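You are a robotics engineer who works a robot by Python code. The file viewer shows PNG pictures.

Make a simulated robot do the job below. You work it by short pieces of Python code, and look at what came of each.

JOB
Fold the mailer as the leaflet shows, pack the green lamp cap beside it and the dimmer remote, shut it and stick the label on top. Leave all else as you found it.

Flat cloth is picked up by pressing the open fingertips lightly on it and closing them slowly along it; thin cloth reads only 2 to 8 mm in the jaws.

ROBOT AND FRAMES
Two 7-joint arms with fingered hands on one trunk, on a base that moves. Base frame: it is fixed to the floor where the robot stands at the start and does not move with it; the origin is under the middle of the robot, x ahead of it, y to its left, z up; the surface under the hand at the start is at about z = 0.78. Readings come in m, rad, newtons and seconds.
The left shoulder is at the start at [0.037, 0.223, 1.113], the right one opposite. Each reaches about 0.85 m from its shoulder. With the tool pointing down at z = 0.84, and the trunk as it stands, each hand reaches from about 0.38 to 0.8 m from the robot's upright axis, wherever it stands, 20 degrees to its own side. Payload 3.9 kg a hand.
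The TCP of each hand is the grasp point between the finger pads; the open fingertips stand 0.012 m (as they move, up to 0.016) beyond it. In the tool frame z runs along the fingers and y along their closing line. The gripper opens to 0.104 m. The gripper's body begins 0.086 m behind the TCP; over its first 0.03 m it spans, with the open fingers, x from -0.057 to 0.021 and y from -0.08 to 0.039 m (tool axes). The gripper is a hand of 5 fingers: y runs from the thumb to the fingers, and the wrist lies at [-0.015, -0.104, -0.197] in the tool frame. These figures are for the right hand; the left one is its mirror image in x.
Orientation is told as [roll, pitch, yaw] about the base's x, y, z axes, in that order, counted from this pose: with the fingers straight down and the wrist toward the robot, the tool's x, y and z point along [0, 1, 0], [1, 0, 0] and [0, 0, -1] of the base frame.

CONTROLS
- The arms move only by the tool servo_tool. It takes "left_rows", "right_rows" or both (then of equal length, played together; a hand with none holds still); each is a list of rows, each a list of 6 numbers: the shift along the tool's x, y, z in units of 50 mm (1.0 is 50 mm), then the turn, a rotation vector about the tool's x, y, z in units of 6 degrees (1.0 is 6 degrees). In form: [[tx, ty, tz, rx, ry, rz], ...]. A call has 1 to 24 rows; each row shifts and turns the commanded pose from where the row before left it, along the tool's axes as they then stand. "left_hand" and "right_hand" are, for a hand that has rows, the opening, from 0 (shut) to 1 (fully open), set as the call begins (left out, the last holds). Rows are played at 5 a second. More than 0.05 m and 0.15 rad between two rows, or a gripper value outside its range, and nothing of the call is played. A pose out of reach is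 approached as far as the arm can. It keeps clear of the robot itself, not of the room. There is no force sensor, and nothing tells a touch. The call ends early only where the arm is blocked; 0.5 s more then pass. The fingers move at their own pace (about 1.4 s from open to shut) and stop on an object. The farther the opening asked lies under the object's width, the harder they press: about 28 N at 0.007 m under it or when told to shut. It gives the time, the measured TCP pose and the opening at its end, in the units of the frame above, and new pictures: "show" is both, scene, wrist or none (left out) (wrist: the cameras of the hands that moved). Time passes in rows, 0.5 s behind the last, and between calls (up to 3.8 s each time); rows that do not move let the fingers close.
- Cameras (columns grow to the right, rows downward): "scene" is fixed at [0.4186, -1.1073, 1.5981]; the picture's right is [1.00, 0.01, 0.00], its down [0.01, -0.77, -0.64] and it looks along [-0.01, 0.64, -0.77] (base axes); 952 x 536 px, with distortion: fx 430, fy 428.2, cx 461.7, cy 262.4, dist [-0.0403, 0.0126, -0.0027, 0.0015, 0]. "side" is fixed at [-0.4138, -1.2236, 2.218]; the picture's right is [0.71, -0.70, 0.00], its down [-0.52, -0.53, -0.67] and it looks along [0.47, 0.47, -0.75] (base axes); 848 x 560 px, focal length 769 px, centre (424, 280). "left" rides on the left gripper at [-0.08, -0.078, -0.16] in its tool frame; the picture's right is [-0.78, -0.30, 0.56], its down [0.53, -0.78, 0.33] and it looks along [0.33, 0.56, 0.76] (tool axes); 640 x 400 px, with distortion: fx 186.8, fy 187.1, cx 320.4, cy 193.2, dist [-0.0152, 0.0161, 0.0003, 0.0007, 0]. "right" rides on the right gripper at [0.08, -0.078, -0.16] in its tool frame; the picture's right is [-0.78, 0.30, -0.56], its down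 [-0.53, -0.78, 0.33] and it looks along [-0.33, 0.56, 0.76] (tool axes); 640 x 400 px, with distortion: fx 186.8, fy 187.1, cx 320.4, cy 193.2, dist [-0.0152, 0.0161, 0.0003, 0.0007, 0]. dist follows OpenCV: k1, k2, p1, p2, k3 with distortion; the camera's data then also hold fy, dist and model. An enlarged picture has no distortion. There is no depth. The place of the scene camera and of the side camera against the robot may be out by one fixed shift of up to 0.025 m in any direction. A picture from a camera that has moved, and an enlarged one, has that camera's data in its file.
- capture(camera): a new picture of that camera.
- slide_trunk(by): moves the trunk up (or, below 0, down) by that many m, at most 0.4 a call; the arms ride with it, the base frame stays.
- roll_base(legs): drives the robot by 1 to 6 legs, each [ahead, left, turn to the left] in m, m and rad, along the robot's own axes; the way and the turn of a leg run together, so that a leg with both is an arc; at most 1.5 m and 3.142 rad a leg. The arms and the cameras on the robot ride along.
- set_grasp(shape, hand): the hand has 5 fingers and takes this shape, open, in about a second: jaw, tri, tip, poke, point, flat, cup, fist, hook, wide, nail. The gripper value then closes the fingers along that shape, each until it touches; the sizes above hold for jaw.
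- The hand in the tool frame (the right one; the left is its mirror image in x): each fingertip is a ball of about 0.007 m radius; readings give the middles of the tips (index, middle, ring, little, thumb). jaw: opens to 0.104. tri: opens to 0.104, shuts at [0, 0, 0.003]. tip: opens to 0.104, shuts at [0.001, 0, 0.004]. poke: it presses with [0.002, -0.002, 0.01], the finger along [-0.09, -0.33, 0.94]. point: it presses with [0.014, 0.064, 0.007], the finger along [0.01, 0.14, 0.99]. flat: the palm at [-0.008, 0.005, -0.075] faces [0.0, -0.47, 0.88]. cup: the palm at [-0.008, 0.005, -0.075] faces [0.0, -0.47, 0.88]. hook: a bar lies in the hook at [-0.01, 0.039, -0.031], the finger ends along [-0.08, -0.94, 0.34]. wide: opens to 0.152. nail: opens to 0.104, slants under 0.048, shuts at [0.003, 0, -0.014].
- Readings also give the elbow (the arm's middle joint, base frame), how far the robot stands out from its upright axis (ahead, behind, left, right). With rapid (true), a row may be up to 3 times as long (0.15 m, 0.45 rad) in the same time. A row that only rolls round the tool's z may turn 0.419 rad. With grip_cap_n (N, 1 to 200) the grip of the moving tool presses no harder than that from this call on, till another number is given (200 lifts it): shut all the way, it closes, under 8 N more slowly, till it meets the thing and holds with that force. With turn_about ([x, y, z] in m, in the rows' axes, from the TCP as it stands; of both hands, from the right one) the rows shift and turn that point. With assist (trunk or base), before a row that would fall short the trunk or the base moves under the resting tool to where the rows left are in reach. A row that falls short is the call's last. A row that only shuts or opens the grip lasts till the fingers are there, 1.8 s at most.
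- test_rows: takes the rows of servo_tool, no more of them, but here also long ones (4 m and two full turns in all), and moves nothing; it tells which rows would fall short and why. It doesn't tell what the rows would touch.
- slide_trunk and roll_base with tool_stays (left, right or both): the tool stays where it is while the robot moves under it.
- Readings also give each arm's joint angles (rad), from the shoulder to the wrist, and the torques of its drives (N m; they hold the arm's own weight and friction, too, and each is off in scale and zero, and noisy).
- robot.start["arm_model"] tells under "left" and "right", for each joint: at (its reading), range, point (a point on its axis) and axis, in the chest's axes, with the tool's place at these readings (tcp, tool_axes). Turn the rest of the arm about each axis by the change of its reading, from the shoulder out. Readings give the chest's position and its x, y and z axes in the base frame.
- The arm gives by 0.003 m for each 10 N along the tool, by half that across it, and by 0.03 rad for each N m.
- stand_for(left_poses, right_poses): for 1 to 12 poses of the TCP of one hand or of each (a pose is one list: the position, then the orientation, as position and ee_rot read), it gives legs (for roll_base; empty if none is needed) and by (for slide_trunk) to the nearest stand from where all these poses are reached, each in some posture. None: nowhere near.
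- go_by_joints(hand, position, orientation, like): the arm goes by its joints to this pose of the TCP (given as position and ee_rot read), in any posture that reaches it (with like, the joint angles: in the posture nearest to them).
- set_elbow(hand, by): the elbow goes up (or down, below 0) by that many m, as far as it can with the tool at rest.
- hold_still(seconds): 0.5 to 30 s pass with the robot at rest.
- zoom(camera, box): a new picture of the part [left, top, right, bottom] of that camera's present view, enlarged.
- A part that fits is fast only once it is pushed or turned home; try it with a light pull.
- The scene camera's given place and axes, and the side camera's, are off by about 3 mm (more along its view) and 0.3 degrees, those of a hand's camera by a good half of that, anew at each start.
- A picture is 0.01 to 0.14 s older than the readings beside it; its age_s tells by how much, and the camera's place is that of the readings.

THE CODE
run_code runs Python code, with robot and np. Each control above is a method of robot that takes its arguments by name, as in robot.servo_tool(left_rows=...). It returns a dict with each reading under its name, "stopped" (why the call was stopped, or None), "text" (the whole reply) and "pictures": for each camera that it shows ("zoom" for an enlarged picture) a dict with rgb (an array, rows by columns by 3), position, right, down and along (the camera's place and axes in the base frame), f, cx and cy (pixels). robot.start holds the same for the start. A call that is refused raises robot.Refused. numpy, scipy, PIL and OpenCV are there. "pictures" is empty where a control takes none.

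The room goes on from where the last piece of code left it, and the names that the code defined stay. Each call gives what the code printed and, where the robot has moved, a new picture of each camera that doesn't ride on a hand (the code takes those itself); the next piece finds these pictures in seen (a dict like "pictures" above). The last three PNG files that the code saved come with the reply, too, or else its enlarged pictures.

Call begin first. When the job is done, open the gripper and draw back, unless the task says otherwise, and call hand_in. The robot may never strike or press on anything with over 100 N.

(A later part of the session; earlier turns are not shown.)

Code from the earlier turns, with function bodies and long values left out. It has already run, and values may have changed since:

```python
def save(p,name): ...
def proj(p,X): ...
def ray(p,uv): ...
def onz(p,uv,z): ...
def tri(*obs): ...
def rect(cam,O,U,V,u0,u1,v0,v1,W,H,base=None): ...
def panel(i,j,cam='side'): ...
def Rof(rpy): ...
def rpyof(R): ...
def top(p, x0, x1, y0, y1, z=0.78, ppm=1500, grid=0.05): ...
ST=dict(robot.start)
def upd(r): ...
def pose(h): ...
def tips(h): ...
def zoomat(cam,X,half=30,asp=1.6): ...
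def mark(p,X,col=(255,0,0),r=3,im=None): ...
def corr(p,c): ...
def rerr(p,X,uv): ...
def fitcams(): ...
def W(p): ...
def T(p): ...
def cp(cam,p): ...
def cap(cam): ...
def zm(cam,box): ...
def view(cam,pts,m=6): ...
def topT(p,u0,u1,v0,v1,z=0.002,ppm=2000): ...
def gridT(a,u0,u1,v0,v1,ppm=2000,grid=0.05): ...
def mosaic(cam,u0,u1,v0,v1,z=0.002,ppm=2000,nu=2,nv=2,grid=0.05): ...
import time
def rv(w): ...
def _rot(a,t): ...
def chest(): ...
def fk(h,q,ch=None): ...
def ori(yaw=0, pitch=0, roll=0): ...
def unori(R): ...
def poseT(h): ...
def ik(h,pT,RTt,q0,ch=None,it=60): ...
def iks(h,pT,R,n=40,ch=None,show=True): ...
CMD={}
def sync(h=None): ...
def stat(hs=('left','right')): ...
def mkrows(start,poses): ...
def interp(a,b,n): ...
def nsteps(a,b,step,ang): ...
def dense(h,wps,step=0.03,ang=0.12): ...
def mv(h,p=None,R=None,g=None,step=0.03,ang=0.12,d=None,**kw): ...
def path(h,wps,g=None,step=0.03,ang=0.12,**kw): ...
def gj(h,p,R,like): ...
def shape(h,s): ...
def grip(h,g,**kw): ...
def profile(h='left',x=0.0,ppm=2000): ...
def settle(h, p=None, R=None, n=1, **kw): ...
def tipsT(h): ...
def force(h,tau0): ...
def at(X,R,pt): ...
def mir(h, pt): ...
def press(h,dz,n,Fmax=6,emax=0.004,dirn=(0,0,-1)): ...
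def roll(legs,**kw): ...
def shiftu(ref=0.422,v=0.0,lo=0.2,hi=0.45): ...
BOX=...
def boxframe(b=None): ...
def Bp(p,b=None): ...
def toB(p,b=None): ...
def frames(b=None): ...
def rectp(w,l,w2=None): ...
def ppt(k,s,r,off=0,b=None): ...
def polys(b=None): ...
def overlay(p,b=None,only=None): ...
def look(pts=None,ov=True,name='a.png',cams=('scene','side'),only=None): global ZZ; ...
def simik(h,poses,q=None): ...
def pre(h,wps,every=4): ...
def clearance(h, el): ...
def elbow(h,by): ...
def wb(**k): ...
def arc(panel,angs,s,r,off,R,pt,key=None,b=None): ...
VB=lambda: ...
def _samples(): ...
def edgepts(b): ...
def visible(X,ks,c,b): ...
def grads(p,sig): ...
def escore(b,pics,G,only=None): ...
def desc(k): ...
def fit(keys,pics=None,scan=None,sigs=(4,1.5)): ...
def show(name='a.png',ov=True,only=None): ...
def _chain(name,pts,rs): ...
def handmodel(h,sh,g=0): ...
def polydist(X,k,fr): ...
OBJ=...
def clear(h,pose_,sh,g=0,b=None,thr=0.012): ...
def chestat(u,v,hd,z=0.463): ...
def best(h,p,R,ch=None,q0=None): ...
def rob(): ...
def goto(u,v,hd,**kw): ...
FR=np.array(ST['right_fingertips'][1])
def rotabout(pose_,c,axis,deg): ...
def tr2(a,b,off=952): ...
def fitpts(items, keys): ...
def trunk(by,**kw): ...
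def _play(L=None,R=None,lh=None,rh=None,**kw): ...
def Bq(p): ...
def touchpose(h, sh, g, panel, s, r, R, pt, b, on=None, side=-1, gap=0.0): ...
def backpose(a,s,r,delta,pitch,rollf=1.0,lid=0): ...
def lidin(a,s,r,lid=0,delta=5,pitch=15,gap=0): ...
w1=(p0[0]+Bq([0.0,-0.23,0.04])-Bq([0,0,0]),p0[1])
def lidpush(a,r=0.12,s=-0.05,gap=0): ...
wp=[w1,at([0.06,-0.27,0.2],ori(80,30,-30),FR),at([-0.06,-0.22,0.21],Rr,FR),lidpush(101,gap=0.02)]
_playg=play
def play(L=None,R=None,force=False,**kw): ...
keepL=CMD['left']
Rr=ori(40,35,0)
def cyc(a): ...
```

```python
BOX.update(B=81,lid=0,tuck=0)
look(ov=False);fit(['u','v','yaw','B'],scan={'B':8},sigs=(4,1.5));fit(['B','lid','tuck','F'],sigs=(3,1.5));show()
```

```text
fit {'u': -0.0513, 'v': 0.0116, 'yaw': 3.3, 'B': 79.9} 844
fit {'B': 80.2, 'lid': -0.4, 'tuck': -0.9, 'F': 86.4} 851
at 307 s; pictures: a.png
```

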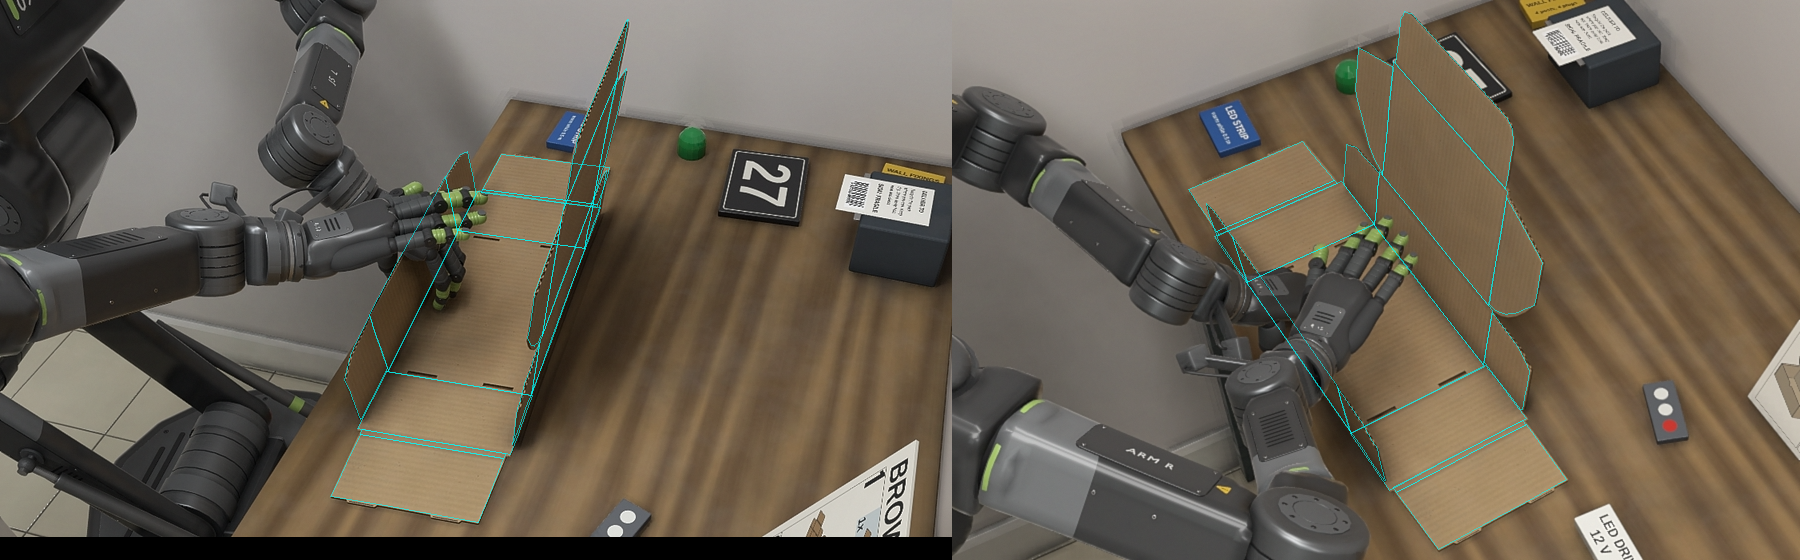

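```python
path('right',[at([-0.06,-0.22,0.21],ori(48,35,0),FR),at([0.0,-0.28,0.2],ori(70,30,-15),FR)],chunk=8);stat(['right'])
keep=dict(CMD)
goto(-0.44,-0.07,22,tool_stays='both');CMD.update(keep);stat()
trunk(-0.04,tool_stays='both');stat()
pb=backpose(68,-0.015,0.085,20,48)[0]
w1=(pb[0]+Bq([0.0,-0.23,0.04])-Bq([0,0,0]),pb[1])
wp=[at([0.09,-0.28,0.17],ori(90,25,-35),FR),w1,pb]
print([clear('right',w,'flat',thr=0.015) for w in dense('right',wp,0.05,0.2)]);pre('right',wp,6)
```

```text
r p[-0.0345 -0.3549  0.1296] o[ 69.9  29.6 -14.8] w0.0000 el[-0.39 -0.54  0.41] q[ 1.29  1.35 -1.86  1.39  0.09  0.75  0.88] err[-1.2 -0.9  1.3] 0.5deg
None robot at [-0.4432 -0.0652] 22.1
l p[-0.1312 -0.0075  0.0109] o[3.4 5.4 0. ] w0.0213 el[-0.35  0.29  0.2 ] q[ 0.7   0.29 -1.61  1.97 -0.04 -1.46  1.36] err[-1.3 -1.4  2.9] 0.5deg
r p[-0.0346 -0.3552  0.1296] o[ 70.2  29.7 -15.1] w0.0000 el[-0.32 -0.6   0.47] q[ 1.21  1.96 -2.06  1.99  0.39  0.59  0.38] err[-1.3 -1.3  1.3] 0.3deg
None [-0.458 -0.078  0.405] [-0.299, 0.092]
l p[-0.1328 -0.0072  0.0118] o[3.4 5.4 0. ] w0.0213 el[-0.34  0.29  0.16] q[ 0.75  0.28 -1.57  2.08  0.   -1.58  1.33] err[-3.  -1.1  3.8] 0.5deg
r p[-0.0346 -0.3554  0.13  ] o[ 70.2  29.7 -15.1] w0.0000 el[-0.34 -0.59  0.46] q[ 1.13  2.05 -1.89  2.07  0.32  0.59  0.51] err[-1.4 -1.5  1.7] 0.3deg
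['', '', '', '', '', '', '', '', '', 'dR/middle_tip:14 eBR/index_tip:15', '', '', '']
0 [ 1.16  1.97 -1.9   1.98  0.31  0.62  0.47] e0.000 el [-0.32 -0.59  0.45] wr [-0.11 -0.52  0.24]
6 [ 1.25  1.59 -1.9   1.49  0.22  0.89  0.23] e0.000 el [-0.21 -0.57  0.39] wr [ 0.03 -0.53  0.21]
12 [ 1.26  1.18 -1.87  0.95  0.02  1.35 -0.09] e0.000 el [-0.1  -0.49  0.35] wr [ 0.15 -0.49  0.19]
18 [ 1.27  0.96 -1.86  1.07 -0.01  1.06 -0.11] e0.000 el [-0.07 -0.44  0.33] wr [ 0.17 -0.33  0.17]
21 [ 1.25  0.81 -1.85  1.08  0.01  0.9  -0.09] e0.000 el [-0.05 -0.39  0.32] wr [ 0.16 -0.25  0.15]
at 317 s; pictures: scene, side
```

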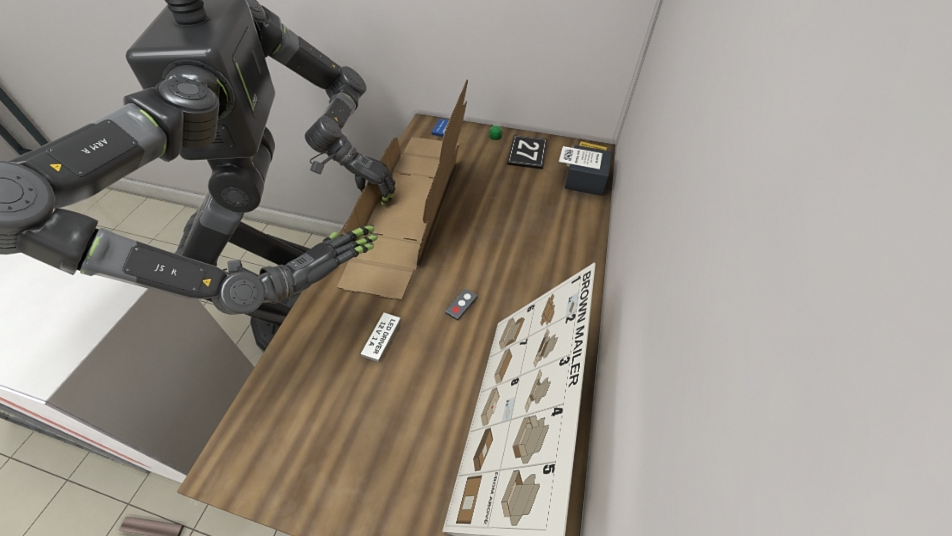

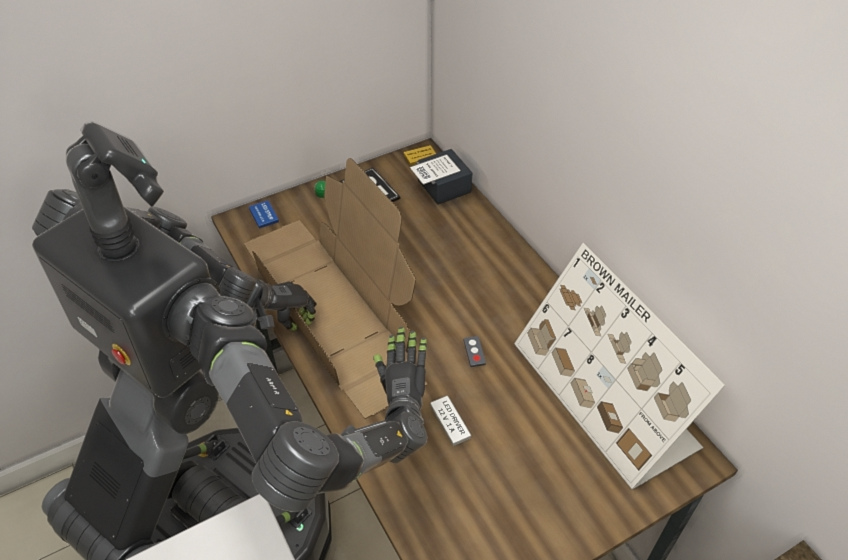

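```python
path('right',wp,chunk=8)
def backcycle(amax):
    wp=[backpose(*a)[0] for a in [(85,-0.01,0.08,20,49),(100,-0.01,0.08,20,49),(118,-0.01,0.08,20,49),(128,-0.01,0.08,20,49,0.97),(amax,-0.01,0.078,20,49,0.93)]]
    path('right',wp,step=0.012,ang=0.08,chunk=12);stat(['right'])
    BOX.update(B=amax-4,lid=0,tuck=0);look(ov=False);fit(['B'],scan={'B':8},sigs=(3,1.5))
    wp=[backpose(*a)[0] for a in [(120,-0.01,0.08,20,49),(100,-0.01,0.08,20,49),(75,-0.015,0.083,20,48)]]
    path('right',wp,step=0.015,chunk=12)
    BOX.update(B=93,lid=0)
    look(ov=False);fit(['u','v','yaw','B'],scan={'B':12},sigs=(4,1.5));show()
backcycle(137)
```

```text
r p[ 0.0559 -0.0462  0.126 ] o[ 130.4  -39.6 -104.2] w0.0000 el[-0.15 -0.5   0.27] q[ 0.55  1.14 -1.1   1.94 -0.13  0.19 -1.18] err[-1.2  1.5  1.4] 0.3deg
fit {'B': 133.2} 357
fit {'u': -0.0523, 'v': 0.0116, 'yaw': 2.7, 'B': 101.4} 472
at 332 s; pictures: scene, side, a.png
```

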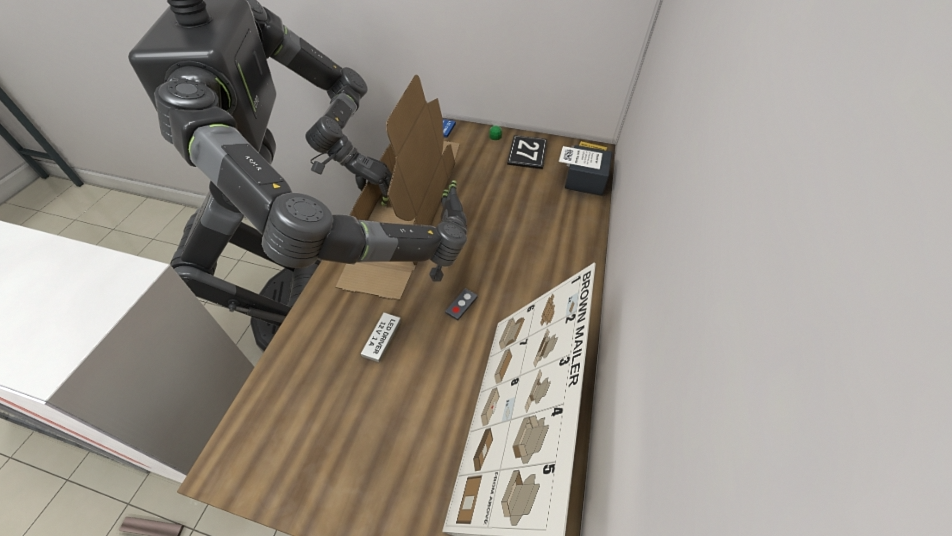

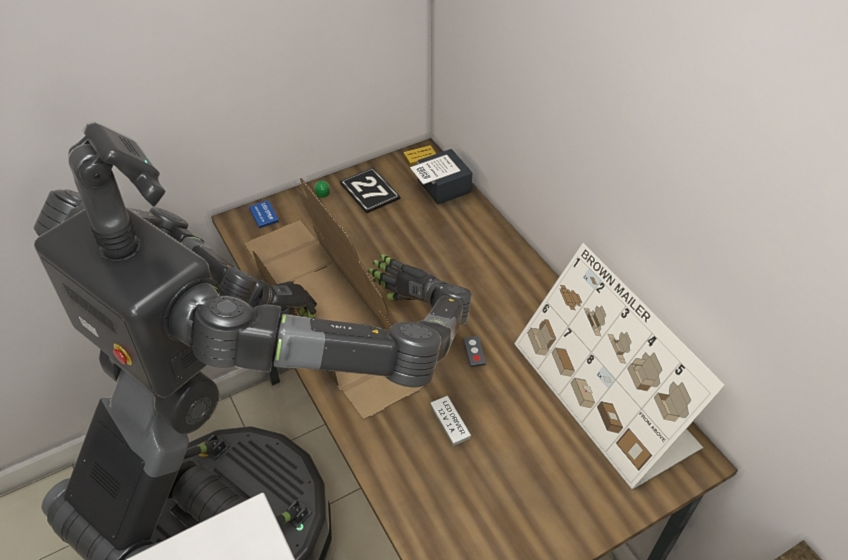

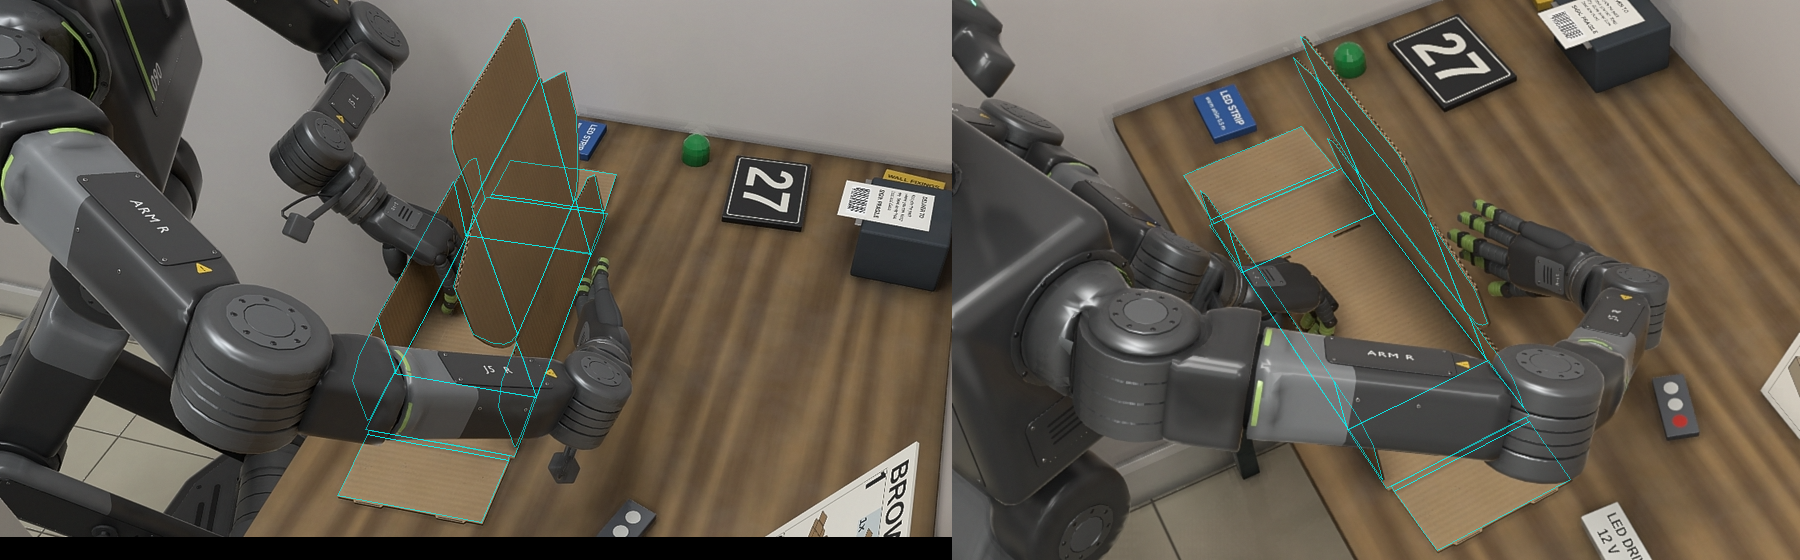

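```python
p0=CMD['right']
path('right',[(p0[0]+Bq([0.0,-0.23,0.04])-Bq([0,0,0]),p0[1]),at([0.08,-0.29,0.19],ori(85,22,-30),FR),at([0.0,-0.27,0.2],ori(65,10,0),FR)],chunk=8)
mv('left',d=[-0.008,0,0.012],g=0.4,step=0.004);mv('left',d=[0,0,0.10],step=0.02)
mv('left',[-0.13,0.1,0.17],ori(-15,10,0),chunk=6);stat()
goto(-0.52,-0.01,-5);trunk(0.04);stat()
shape('left','point');shape('right','jaw');grip('right',0.03)
PL=np.array(ST['left_fingertips'][0]);print(ST['left_fingertips'])
look(ov=False);fit(['u','v','yaw','B','F'],sigs=(4,1.5));show()
```

```text
tuck left [-0.35  0.38  0.23] -> [-0.36  0.37  0.21]
tuck left [-0.36  0.37  0.21] -> [-0.37  0.35  0.18]
tuck left [-0.37  0.35  0.18] -> [-0.38  0.33  0.16]
l p[-0.1333  0.0993  0.1744] o[-15.1  10.1   0.1] w0.0401 el[-0.4   0.36  0.18] q[ 0.67  0.55 -0.83  2.46  0.55 -1.56  0.62] err[-3.3 -0.7  4.4] 0.2deg
r p[-0.0521 -0.3543  0.1627] o[65.2  9.8 -0.2] w0.0000 el[-0.32 -0.57  0.53] q[ 0.68  2.14 -1.3   2.17 -0.24  0.51  1.45] err[0.9 2.3 0.2] 0.3deg
stopped in leg 1: the robot was blocked (the scanner: something stands in an arm's way); the commanded pose is now the measured one robot at [-0.4974 -0.0258] 22.0
None [-0.522 -0.037  0.441] [-0.339, 0.052]
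l p[-0.1904  0.1419  0.2139] o[-15.1  10.1   0.1] w0.0401 el[-0.46  0.39  0.21] q[ 0.61  0.51 -0.78  2.44  0.54 -1.58  0.56] err[0. 0. 0.] 0.0deg
r p[-0.1102 -0.3137  0.2023] o[65.2  9.8 -0.2] w0.0000 el[-0.35 -0.51  0.6 ] q[ 0.39  2.18 -1.15  2.16  0.13  0.5   1.12] err[0. 0. 0.] 0.0deg
[[-0.0145, 0.0627, 0.0], [0.0101, -0.0071, -0.0567], [0.0248, -0.011, -0.0632], [0.0369, -0.0106, -0.067], [-0.0182, 0.0311, -0.027]]
fit {'u': -0.0516, 'v': 0.0105, 'yaw': 2.7, 'B': 101.5, 'F': 85.5} 664
at 358 s; pictures: scene, side, a.png
```

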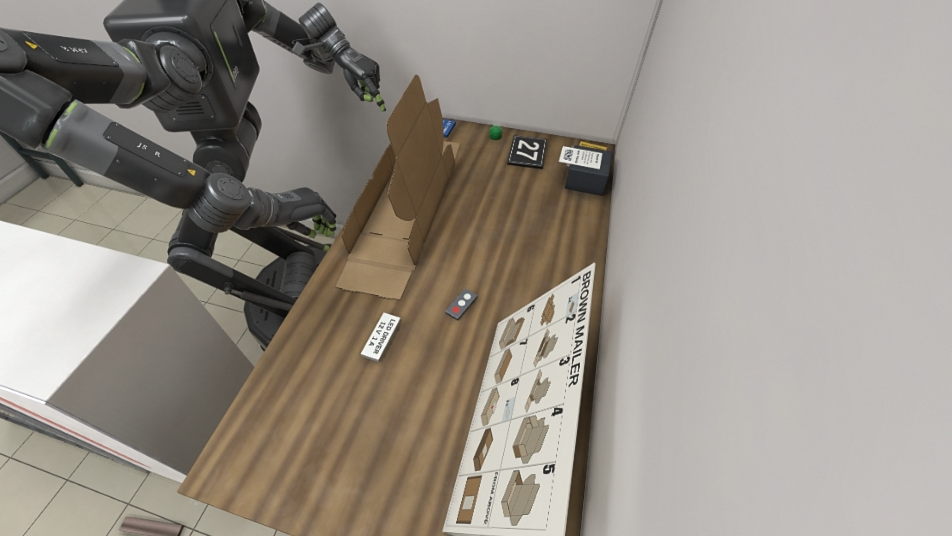

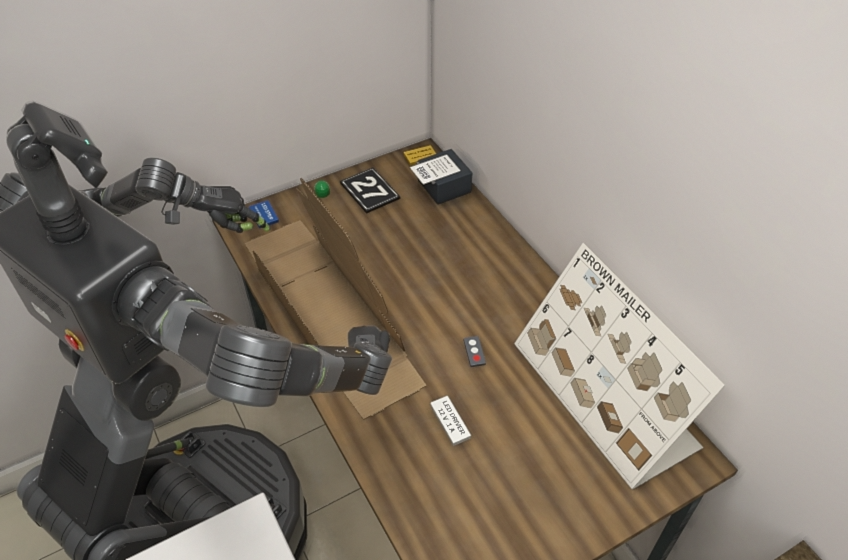

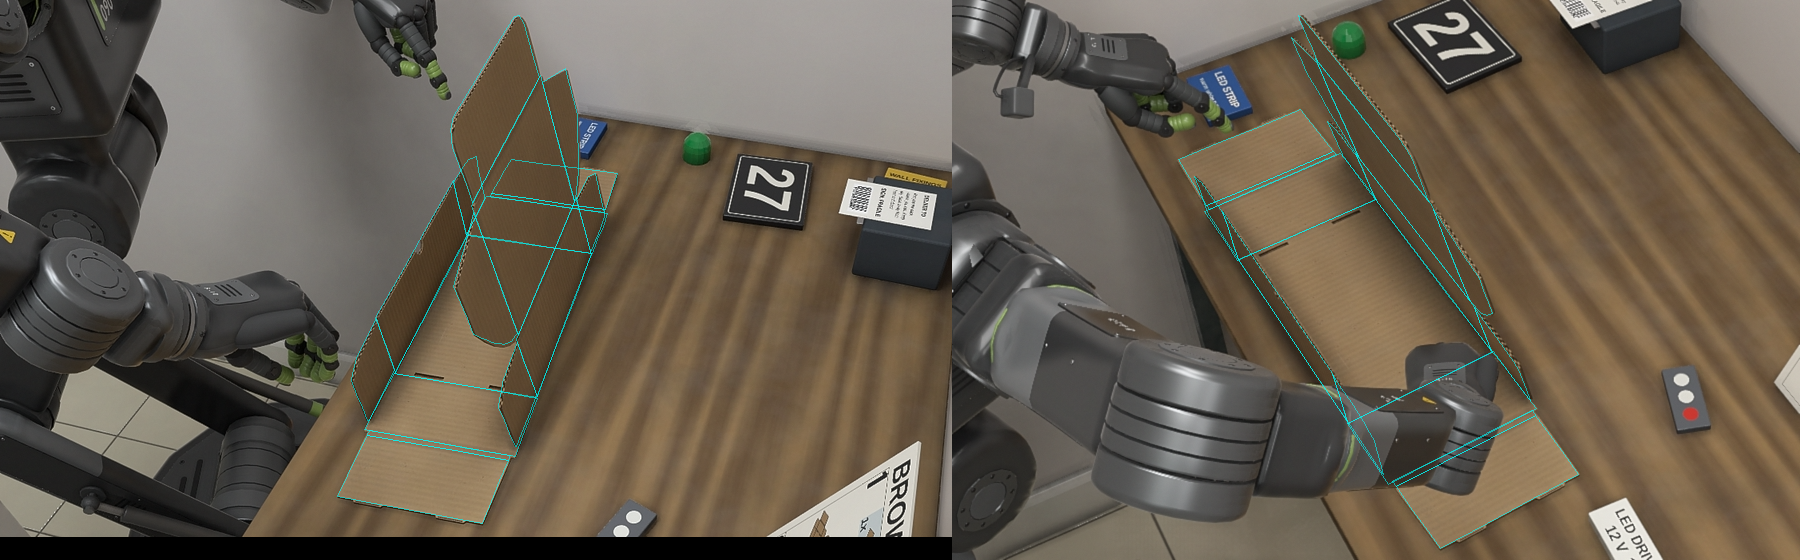

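```python
def goto(u,v,hd,turnfirst=None,**kw):
    a=rob();d=np.array([u,v])-a[:2];dh=hd-a[2]
    if turnfirst is None: turnfirst=dh<0
    th=np.radians(hd if turnfirst and abs(dh)>0.7 else a[2]);c,s=np.cos(th),np.sin(th)
    tl_=[[float(c*d[0]+s*d[1]),float(-s*d[0]+c*d[1]),0.0]] if np.linalg.norm(d)>0.004 else []
    tn=[[0,0,float(np.radians(dh))]] if abs(dh)>0.7 else []
    keep=dict(CMD);roll(tn+tl_ if turnfirst else tl_+tn,**kw)
    for k in('left','right'):
        if kw.get('tool_stays') in(k,'both') and not ST['stopped']: CMD[k]=keep[k]
goto(-0.52,-0.015,-5);stat()
def clearv(h,pose_,sh,g=0,b=None,skip=None,objs=True):
    nm,P,r=handmodel(h,sh,g);X=pose_[0]+P@pose_[1].T;m=9
    for k,fr in frames(b).items():
        d=polydist(X,k,fr)-r
        if skip and k in skip: d=np.where(skip[k],9,d)
        m=min(m,d.min())
    for k,(u0,u1,v0,v1,z1) in OBJ.items():
        m=min(m,(np.linalg.norm(np.maximum(0,np.maximum(np.array([u0,v0,-0.04])-X,X-np.array([u1,v1,z1]))),axis=1)-r).min()-(0.015 if k.startswith('wall') else 0.003))
    return m
import functools
_hm=handmodel
@functools.lru_cache(None)
def handmodel(h,sh,g=0): return _hm(h,sh,g)
def planpush(h,sh,pt,states,yaws,pitches,rolls=(0,),cap=0.015,near=0.022,pref=None,g=0,wsm=1.0):
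    # states: list of (box dict, contact panel, target point for tool point pt)
    nm,P,r=handmodel(h,sh,g);tipmask=np.linalg.norm(P-pt,axis=1)<near
    G=[(y,p,ro) for y in yaws for p in pitches for ro in rolls];Rs=[ori(*x) for x in G]
    sho=T(fk(h,ST[h+'_joint angles'])[2][1]);wr=mir(h,[0.015,-0.104,-0.197])
    A=np.array(G,float);D=np.linalg.norm(A[:,None]-A[None],axis=2)**2*2e-6*wsm
    cost=None;bp=[];CL=[]
    for b,k,X in states:
        c=[];cl=[]
        for x,R in zip(G,Rs):
            po=at(X,R,pt);dw=np.linalg.norm(po[0]+R@wr-sho)
            m=clearv(h,po,sh,g,b,{k:tipmask}) if 0.27<dw<0.6 else -0.05
            cl.append(m);c.append((cap-min(m,cap))*(1 if m>0.003 else 4)+(0 if pref is None else 2e-5*np.linalg.norm(np.array(x)-pref)))
        c=np.array(c);CL.append(cl)
        if cost is None: cost=c
        else: M=cost[None,:]+D;bp.append(M.argmin(1));cost=M.min(1)+c
    i=int(cost.argmin());idx=[i]
    for B_ in bp[::-1]: i=int(B_[i]);idx.append(i)
    idx=idx[::-1];print([(G[i],round(cl[i]*1000)) for i,cl in zip(idx,CL)])
    return [at(s[2],Rs[i],pt) for s,i in zip(states,idx)],[G[i] for i in idx]
def earstates(k,angs,s=0.04,r=0.064,**kw):
    return [(wb(**{k:a},**kw),k,ppt(k,s,r,-0.009,wb(**{k:a},**kw))) for a in angs]
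ANG=[-8,15,35,55,75,95,115,138]
t=time.time()
pF,gF=planpush('left','point',PL,earstates('eFL',ANG,F=91),range(-120,21,10),range(0,51,10))
pB,gB=planpush('left','point',PL,earstates('eBL',ANG,B=92,eFL=90),range(-150,-19,10),range(-10,51,10),(-20,0,20))
print(time.time()-t)
```

```text
None robot at [-0.5223 -0.0175] -4.5
l p[-0.1715 -0.0029  0.2139] o[-41.6  10.3   0.1] w0.0000 el[-0.3   0.34  0.21] q[ 0.61  0.51 -0.78  2.44  0.54 -1.58  0.56] err[0. 0. 0.] 0.0deg
r p[-0.3051 -0.4442  0.2026] o[38.5  9.8 -0.2] w0.0020 el[-0.6  -0.51  0.61] q[ 0.39  2.18 -1.15  2.16  0.13  0.5   1.12] err[0. 0. 0.] 0.0deg
[((-30, 30, 0), 15), ((-40, 30, 0), 18), ((-40, 30, 0), 21), ((-50, 30, 0), 17), ((-60, 30, 0), 16), ((-70, 30, 0), 21), ((-80, 30, 0), 19), ((-90, 30, 0), 16)]
[((-20, 40, 0), 5), ((-60, 0, -20), 5), ((-70, 0, -20), 12), ((-70, 0, -20), 15), ((-70, 0, -20), 16), ((-70, 10, -20), 18), ((-70, 20, -20), 17), ((-70, 30, 0), 15)]
14.759245872497559
at 361 s; pictures: scene, side
```

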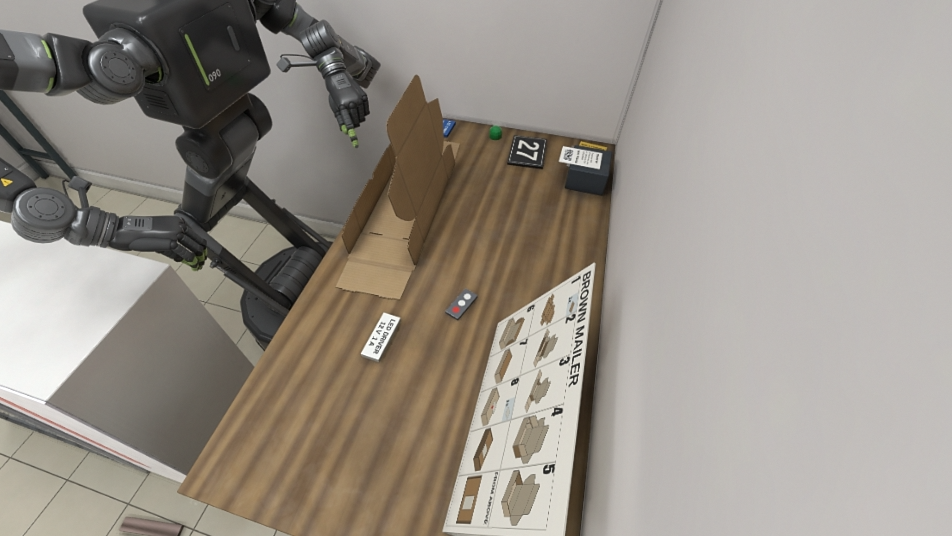

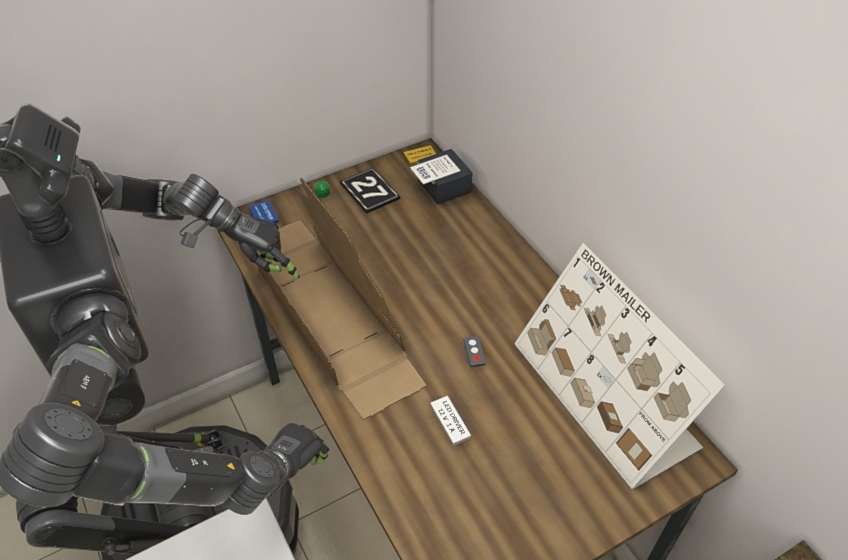

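```python
Rh=ori(BOX['yaw']+76,0,0);H=Bq([0.012,-0.035,0.0055])
for b in (wb(B=101),wb(B=90,F=142)): print(clear('right',(H+[0,0,0.007],Rh),'jaw',0.7,b=b,thr=0.012))
wp=[([-0.15,-0.3,0.2],ori(55,5,0)),(Bq([-0.025,-0.12,0.15]),ori(72,0,0)),(Bq([-0.015,-0.05,0.06]),Rh),(H+[0,0,0.014],Rh)]
print([clear('right',w,'jaw',0.7,thr=0.005) for w in dense('right',wp,0.05,0.2)])
mv('left',[-0.17,0.08,0.19],ori(-35,15,0),chunk=4)
path('right',wp[:1],g=0.7,chunk=6);elbow('right',-0.2)
pre('right',wp[1:])
```

```text
dR/wrist_tip:-7 lid/little:-6 B/little:-4 base/middle_tip:0 table/middle_tip:2 tuck/wrist_tip:11
base/middle_tip:0 table/middle_tip:2 F/thumb:8 B/little:11
['', '', '', '', '', '', '', '', '', 'lid/little:2 dR/little:3', 'lid/little:4', '', '', 'dR/wrist_tip:0 lid/little:1', 'dR/wrist_tip:-10 lid/little:-8 B/little:-5 tuck/wrist_tip:5']
Traceback (most recent call last):
  File "code67", line 6, in <module>
    mv('left',[-0.17,0.08,0.19],ori(-35,15,0),chunk=4)
    ~~^^^^^^^^^^^^^^^^^^^^^^^^^^^^^^^^^^^^^^^^^^^^^^^^
  File "code13", line 45, in mv
    return play(L=ps,lh=g,**kw) if h=='left' else play(R=ps,rh=g,**kw)
           ~~~~^^^^^^^^^^^^^^^^
  File "code60", line 8, in play
    if o[i][1]>0.004: raise RuntimeError('%s path out of reach at %d/%d e=%.3f q=%s'%(k,i,len(o),o[i][1],o[i][0].round(2)))
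                      ^^^^^^^^^^^^^^^^^^^^^^^^^^^^^^^^^^^^^^^^^^^^^^^^^^^^^^^^^^^^^^^^^^^^^^^^^^^^^^^^^^^^^^^^^^^^^^^^^^^^^
RuntimeError: left path out of reach at 2/3 e=0.022 q=[ 0.31  0.83 -0.59  2.49  0.49 -1.27  0.58]
at 361 s; pictures: none, as the robot has not moved
```

```python
path('right',[([-0.22,-0.36,0.22],ori(45,8,0))],g=0.7,chunk=6)
goto(-0.59,-0.015,-4.5)
mv('left',[-0.20,0.08,0.17],ori(-30,20,0),chunk=4)
path('right',wp[:1],chunk=6);stat();elbow('right',-0.15)
pre('right',wp[1:])
path('right',wp[1:],step=0.02,chunk=8);mv('right',H,step=0.004);stat()
look(ov=False);fit(['u','v','yaw','B','F'],scan={'B':12},sigs=(4,1.5));show()
```

```text
None robot at [-0.5856 -0.013 ] -4.3
tuck left [-0.39  0.37  0.21] -> [-0.41  0.34  0.18]
tuck left [-0.43  0.37  0.18] -> [-0.46  0.33  0.16]
l p[-0.1995  0.0791  0.1677] o[-29.9  19.8   0. ] w0.0000 el[-0.5   0.37  0.16] q[ 0.08  0.54 -0.38  2.44  0.34 -1.24  0.32] err[ 0.5 -0.9 -2.3] 0.3deg
r p[-0.1484 -0.3018  0.2003] o[54.8  5.2  0.1] w0.0746 el[-0.42 -0.47  0.59] q[-0.8   2.38  0.22  1.79  0.16  0.41  1.5 ] err[ 1.6 -1.8  0.3] 0.3deg
None
r p[-0.1487 -0.3022  0.1999] o[54.8  5.   0.1] w0.0746 el[-0.46 -0.53  0.5 ] q[-1.15  2.04  0.85  1.79 -0.92  0.58  2.35] err[ 1.3 -2.2 -0.1] 0.2deg
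0 [-1.13  2.15  0.78  1.76 -0.81  0.52  2.28] e0.000 el [-0.43 -0.51  0.51] wr [-0.19 -0.38  0.38]
3 [-1.13  2.48  0.66  1.64 -0.43  0.43  2.03] e0.003 el [-0.36 -0.44  0.54] wr [-0.15 -0.31  0.37]
4 [-1.13  2.55  0.66  1.59 -0.34  0.43  1.97] e0.023 el [-0.35 -0.43  0.55] wr [-0.13 -0.3   0.38]
5 [-1.13  2.55  0.71  1.54 -0.39  0.45  2.01] e0.066 el [-0.35 -0.43  0.55] wr [-0.12 -0.3   0.39]
6 [-1.13  2.55  0.75  1.49 -0.42  0.47  2.03] e0.108 el [-0.35 -0.43  0.55] wr [-0.11 -0.3   0.41]
7 [-1.13  2.55  0.79  1.45 -0.44  0.49  2.05] e0.148 el [-0.35 -0.43  0.55] wr [-0.1  -0.3   0.43]
8 [-1.13  2.55  0.78  1.44 -0.39  0.45  1.98] e0.186 el [-0.35 -0.43  0.55] wr [-0.1  -0.31  0.42]
9 [-1.13  2.55  0.77  1.43 -0.34  0.42  1.92] e0.224 el [-0.35 -0.43  0.55] wr [-0.1  -0.31  0.42]
10 [-1.13  2.55  0.76  1.42 -0.28  0.39  1.85] e0.261 el [-0.35 -0.43  0.55] wr [-0.1  -0.31  0.42]
11 [-1.13  2.55  0.75  1.41 -0.22  0.36  1.77] e0.298 el [-0.35 -0.43  0.55] wr [-0.1  -0.32  0.42]
12 [-1.13  2.55  0.74  1.38 -0.13  0.34  1.68] e0.333 el [-0.35 -0.43  0.55] wr [-0.09 -0.33  0.42]
13 [-1.13  2.55  0.72  1.34 -0.04  0.33  1.59] e0.369 el [-0.35 -0.43  0.55] wr [-0.09 -0.34  0.42]
Traceback (most recent call last):
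  File "code68", line 7, in <module>
    path('right',wp[1:],step=0.02,chunk=8);mv('right',H,step=0.004);stat()
    ~~~~^^^^^^^^^^^^^^^^^^^^^^^^^^^^^^^^^^
  File "code13", line 48, in path
    return play(L=ps,lh=g,**kw) if h=='left' else play(R=ps,rh=g,**kw)
                                                  ~~~~^^^^^^^^^^^^^^^^
  File "code60", line 8, in play
    if o[i][1]>0.004: raise RuntimeError('%s path out of reach at %d/%d e=%.3f q=%s'%(k,i,len(o),o[i][1],o[i][0].round(2)))
                      ^^^^^^^^^^^^^^^^^^^^^^^^^^^^^^^^^^^^^^^^^^^^^^^^^^^^^^^^^^^^^^^^^^^^^^^^^^^^^^^^^^^^^^^^^^^^^^^^^^^^^
RuntimeError: right path out of reach at 19/20 e=0.369 q=[-1.13  2.55  0.72  1.34 -0.04  0.33  1.59]
at 373 s; pictures: scene, side
```

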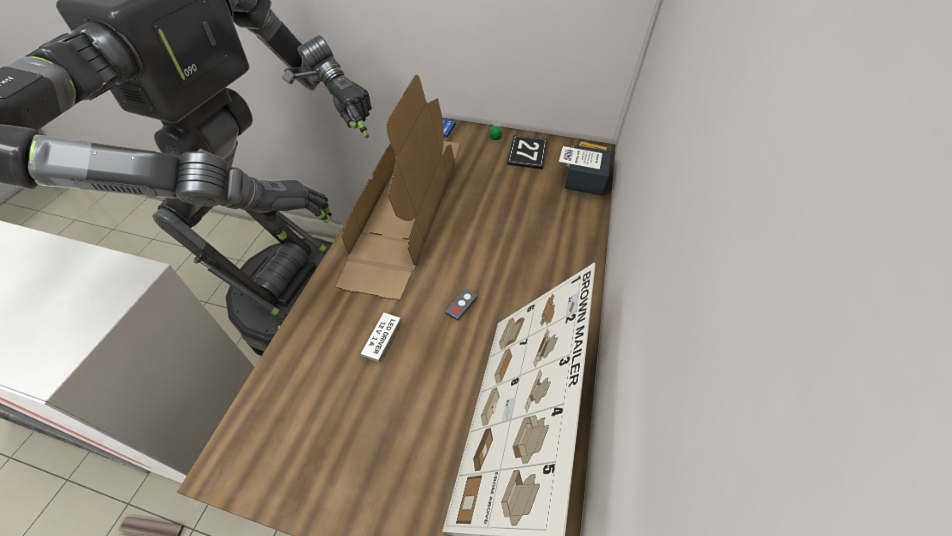

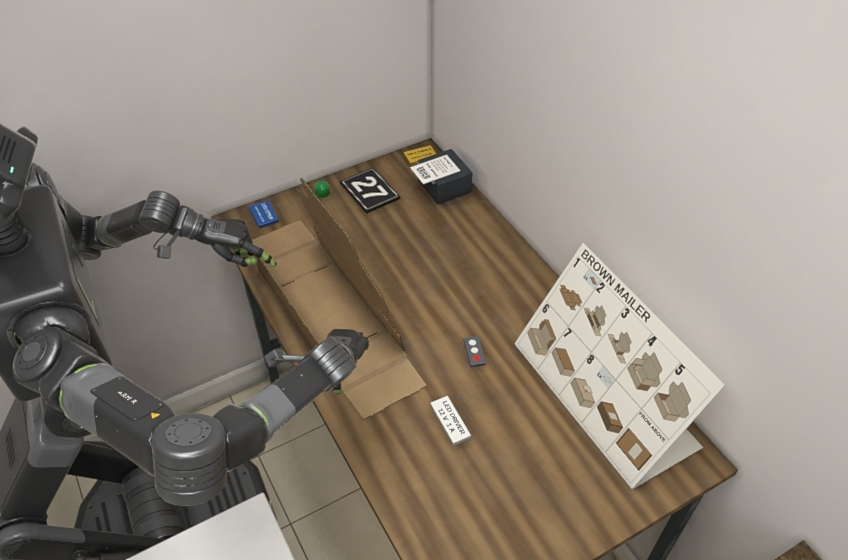

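```python
def jcheck(h,p,R,like):
    q1,e,_=ik(h,p,R,like);q0=np.array(ST[h+'_joint angles']);print(q1.round(2),round(e,4))
    for t in np.linspace(0,1,7):
        a,B,pts,_=fk(h,q0+(q1-q0)*t);print(T(a).round(2),'el',T(pts[3]).round(2),'wr',T(pts[5]).round(2))
    return q1
mv('right',[-0.2,-0.33,0.3],ori(40,5,0),chunk=6);stat(['right'])
q1=jcheck('right',[-0.2,-0.33,0.3],ori(40,5,0),[1.3,0.9,-1.3,1.9,1.0,-1.1,0.5])
```

```text
r p[-0.1989 -0.333   0.2971] o[40.   5.  -0.2] w0.0746 el[-0.55 -0.55  0.53] q[-0.42  1.88  0.41  2.05 -1.14  0.69  2.85] err[ 1.1 -3.  -2.9] 0.2deg
[ 1.35  1.41 -1.16  2.04  1.73 -1.02 -0.16] 0.0
[-0.2  -0.33  0.3 ] el [-0.56 -0.55  0.53] wr [-0.28 -0.42  0.49]
[-0.17 -0.32  0.37] el [-0.59 -0.55  0.52] wr [-0.3  -0.45  0.49]
[-0.13 -0.35  0.44] el [-0.61 -0.56  0.49] wr [-0.32 -0.47  0.49]
[-0.11 -0.41  0.44] el [-0.61 -0.56  0.46] wr [-0.32 -0.47  0.48]
[-0.1  -0.44  0.4 ] el [-0.6  -0.56  0.44] wr [-0.31 -0.46  0.47]
[-0.13 -0.4   0.33] el [-0.57 -0.56  0.43] wr [-0.3  -0.45  0.48]
[-0.2  -0.33  0.3 ] el [-0.55 -0.56  0.43] wr [-0.28 -0.42  0.49]
at 374 s; pictures: scene, side
```

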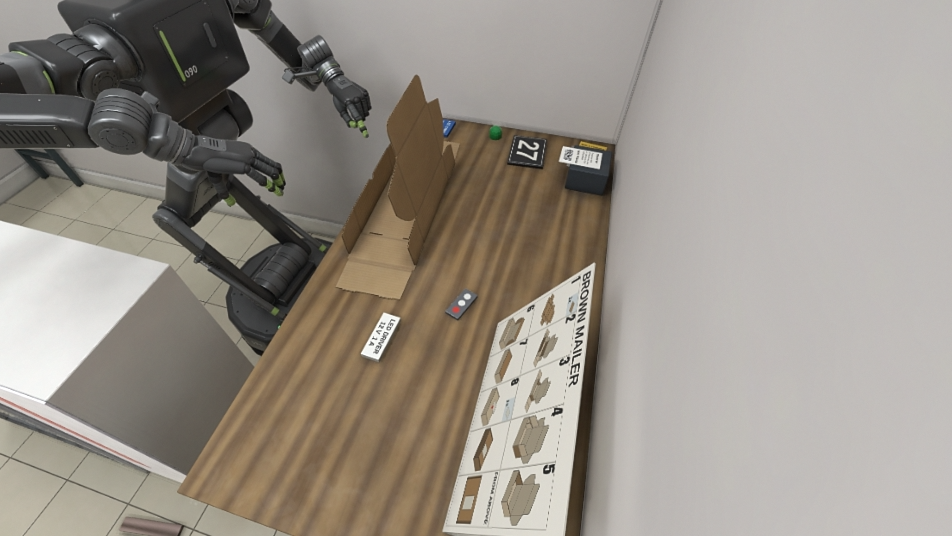

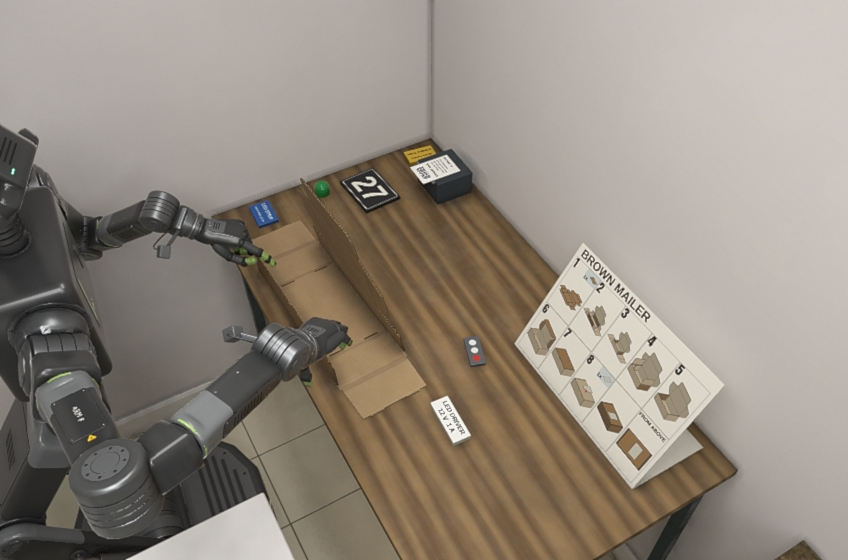

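```python
gj('right',[-0.2,-0.33,0.3],ori(40,5,0),q1)
pre('right',wp,5)
path('right',wp[:1],chunk=6)
path('right',wp[1:],step=0.02,chunk=8);mv('right',H,step=0.004);stat()
look(ov=False);fit(['u','v','yaw','B','F'],scan={'B':12},sigs=(4,1.5));show()
```

```text
r p[-0.1997 -0.3311  0.2992] o[40.1  5.  -0.1] w0.0750 el[-0.54 -0.56  0.42] q[ 1.23  1.4  -1.02  2.05  1.71 -1.05 -0.15] err[0. 0. 0.] 0.0deg
0 [ 1.19  1.34 -1.05  1.99  1.72 -1.01 -0.26] e0.000 el [-0.53 -0.56  0.42] wr [-0.26 -0.42  0.46]
5 [ 1.13  1.   -1.16  1.73  1.67 -0.99 -0.53] e0.000 el [-0.44 -0.51  0.36] wr [-0.18 -0.36  0.38]
10 [ 1.2   0.6  -1.25  1.45  1.59 -1.06 -0.58] e0.000 el [-0.34 -0.42  0.34] wr [-0.1  -0.24  0.35]
15 [ 1.11  0.27 -1.31  1.08  1.58 -0.98 -0.84] e0.000 el [-0.31 -0.32  0.3 ] wr [-0.07 -0.15  0.26]
17 [ 1.09  0.09 -1.28  0.73  1.63 -0.97 -1.06] e0.000 el [-0.3  -0.27  0.29] wr [-0.04 -0.13  0.22]
l p[-0.1996  0.0799  0.1679] o[-29.8  19.8  -0.1] w0.0000 el[-0.51  0.37  0.16] q[ 0.08  0.53 -0.37  2.44  0.34 -1.24  0.31] err[0.4 1.  0.5] 0.2deg
r p[-0.0374 -0.0217  0.0107] o[78.7  0.3 -0.1] w0.0743 el[-0.3  -0.27  0.29] q[ 1.08  0.08 -1.31  0.71  1.66 -0.94 -1.08] err[0.6 2.2 5.2] 0.3deg
fit {'u': -0.0514, 'v': 0.0105, 'yaw': 2.7, 'B': 97.1, 'F': 85.8} 722
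at 387 s; pictures: scene, side, a.png
```

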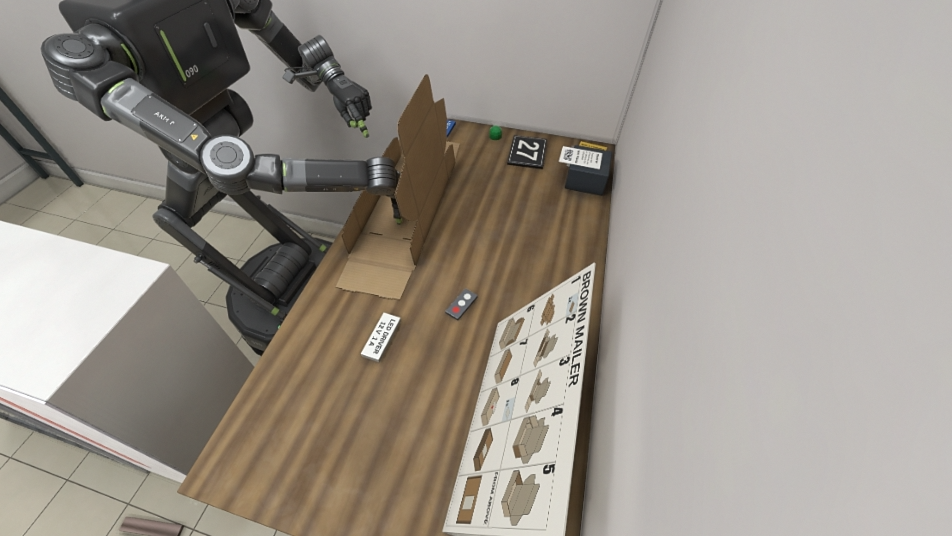

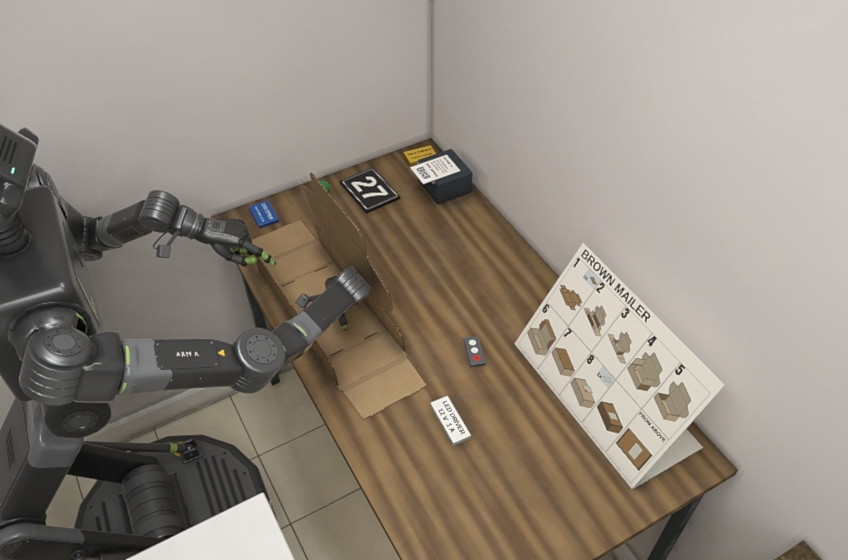

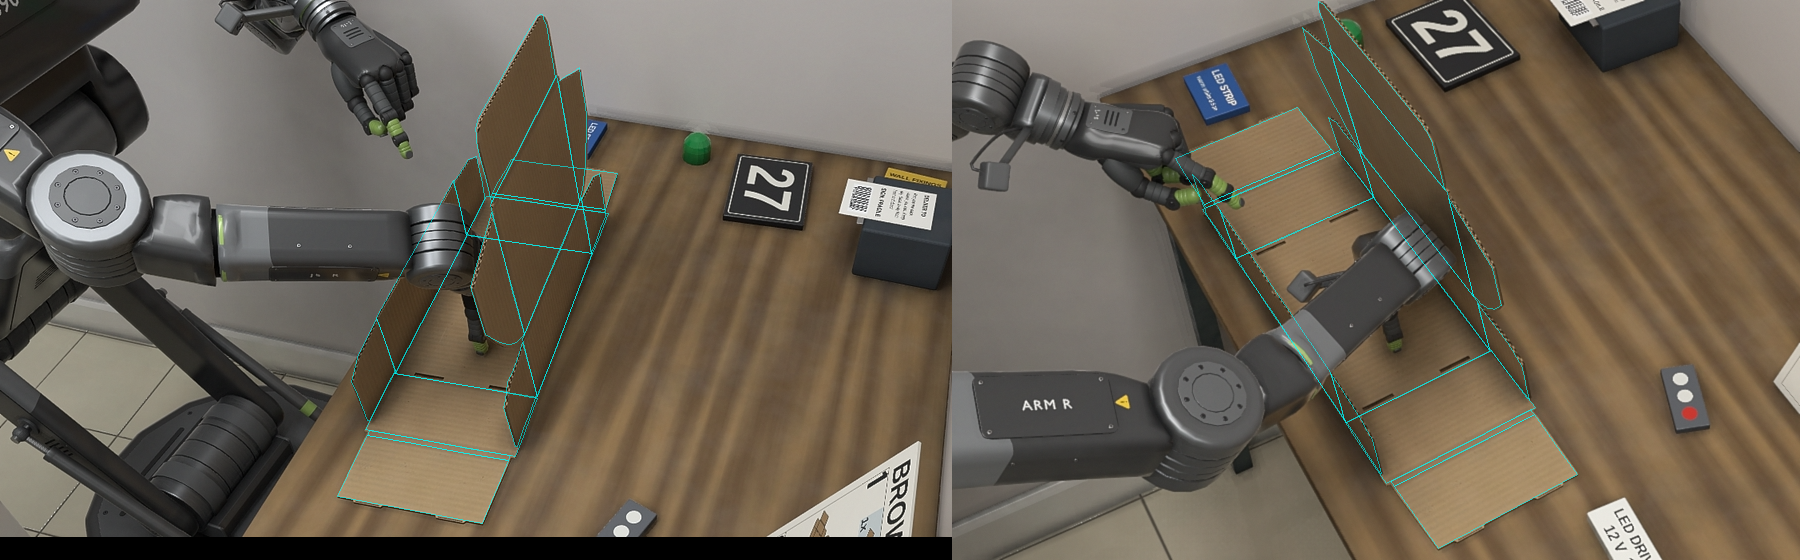

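```python
R=ori(-15,28,0)
wp=[at(Bp([-0.125,0.05,0.13]),R,PL)]+arc('F',np.linspace(72,144,9),0.05,0.068,-0.009,R,PL)
print([clear('left',w,'point',b=wb(F=a),thr=0.006) for w,a in zip(wp,[86]+list(np.linspace(72,144,9)))])
pre('left',wp)
path('left',wp[:2],step=0.02,chunk=4);path('left',wp[2:],step=0.01);stat()
look();BOX['F']=141;fit(['u','v','yaw','F'],scan={'F':6})
path('left',arc('F',np.linspace(135,76,7),0.05,0.068,-0.009,R,PL),step=0.01)
look();BOX['F']=94;fit(['u','v','yaw','F','B'],scan={'F':8});show()
```

```text
['', 'F/index_tip:0', 'F/index_tip:0', 'F/index_tip:-0', 'F/index_tip:-1', 'F/index_tip:-1', 'F/index_tip:-1', 'F/index_tip:-1', 'F/index_tip:-2', 'F/index_tip:-2']
0 [-0.05  0.47 -0.4   2.45  0.12 -1.15  0.35] e0.000 el [-0.55  0.35  0.14] wr [-0.36  0.17  0.29]
4 [-0.36  0.31 -0.41  2.24 -0.35 -0.72  0.51] e0.000 el [-0.65  0.31  0.14] wr [-0.4   0.15  0.18]
8 [-0.26  0.32 -0.4   2.13 -0.3  -0.69  0.51] e0.000 el [-0.62  0.31  0.13] wr [-0.36  0.15  0.17]
12 [-0.14  0.32 -0.4   1.99 -0.24 -0.66  0.51] e0.000 el [-0.58  0.31  0.13] wr [-0.32  0.15  0.15]
13 [-0.12  0.31 -0.4   1.95 -0.24 -0.64  0.51] e0.000 el [-0.57  0.31  0.13] wr [-0.31  0.15  0.14]
l p[-0.1391  0.0881  0.0234] o[-15.1  29.   -0.1] w0.0000 el[-0.58  0.3   0.13] q[-0.13  0.3  -0.38  1.95 -0.22 -0.61  0.49] err[1.1 1.  4. ] 1.0deg
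r p[-0.0378 -0.0216  0.0118] o[78.5  0.2 -0.3] w0.0719 el[-0.3  -0.26  0.29] q[ 1.08  0.08 -1.31  0.7   1.66 -0.94 -1.08] err[0.2 2.3 6.3] 0.4deg
fit {'u': -0.0467, 'v': 0.0104, 'yaw': 0.9, 'F': 134.5} 587
fit {'u': -0.0441, 'v': 0.0097, 'yaw': 1.3, 'F': 96.1, 'B': 97.6} 579
at 398 s; pictures: scene, side, a.png
```

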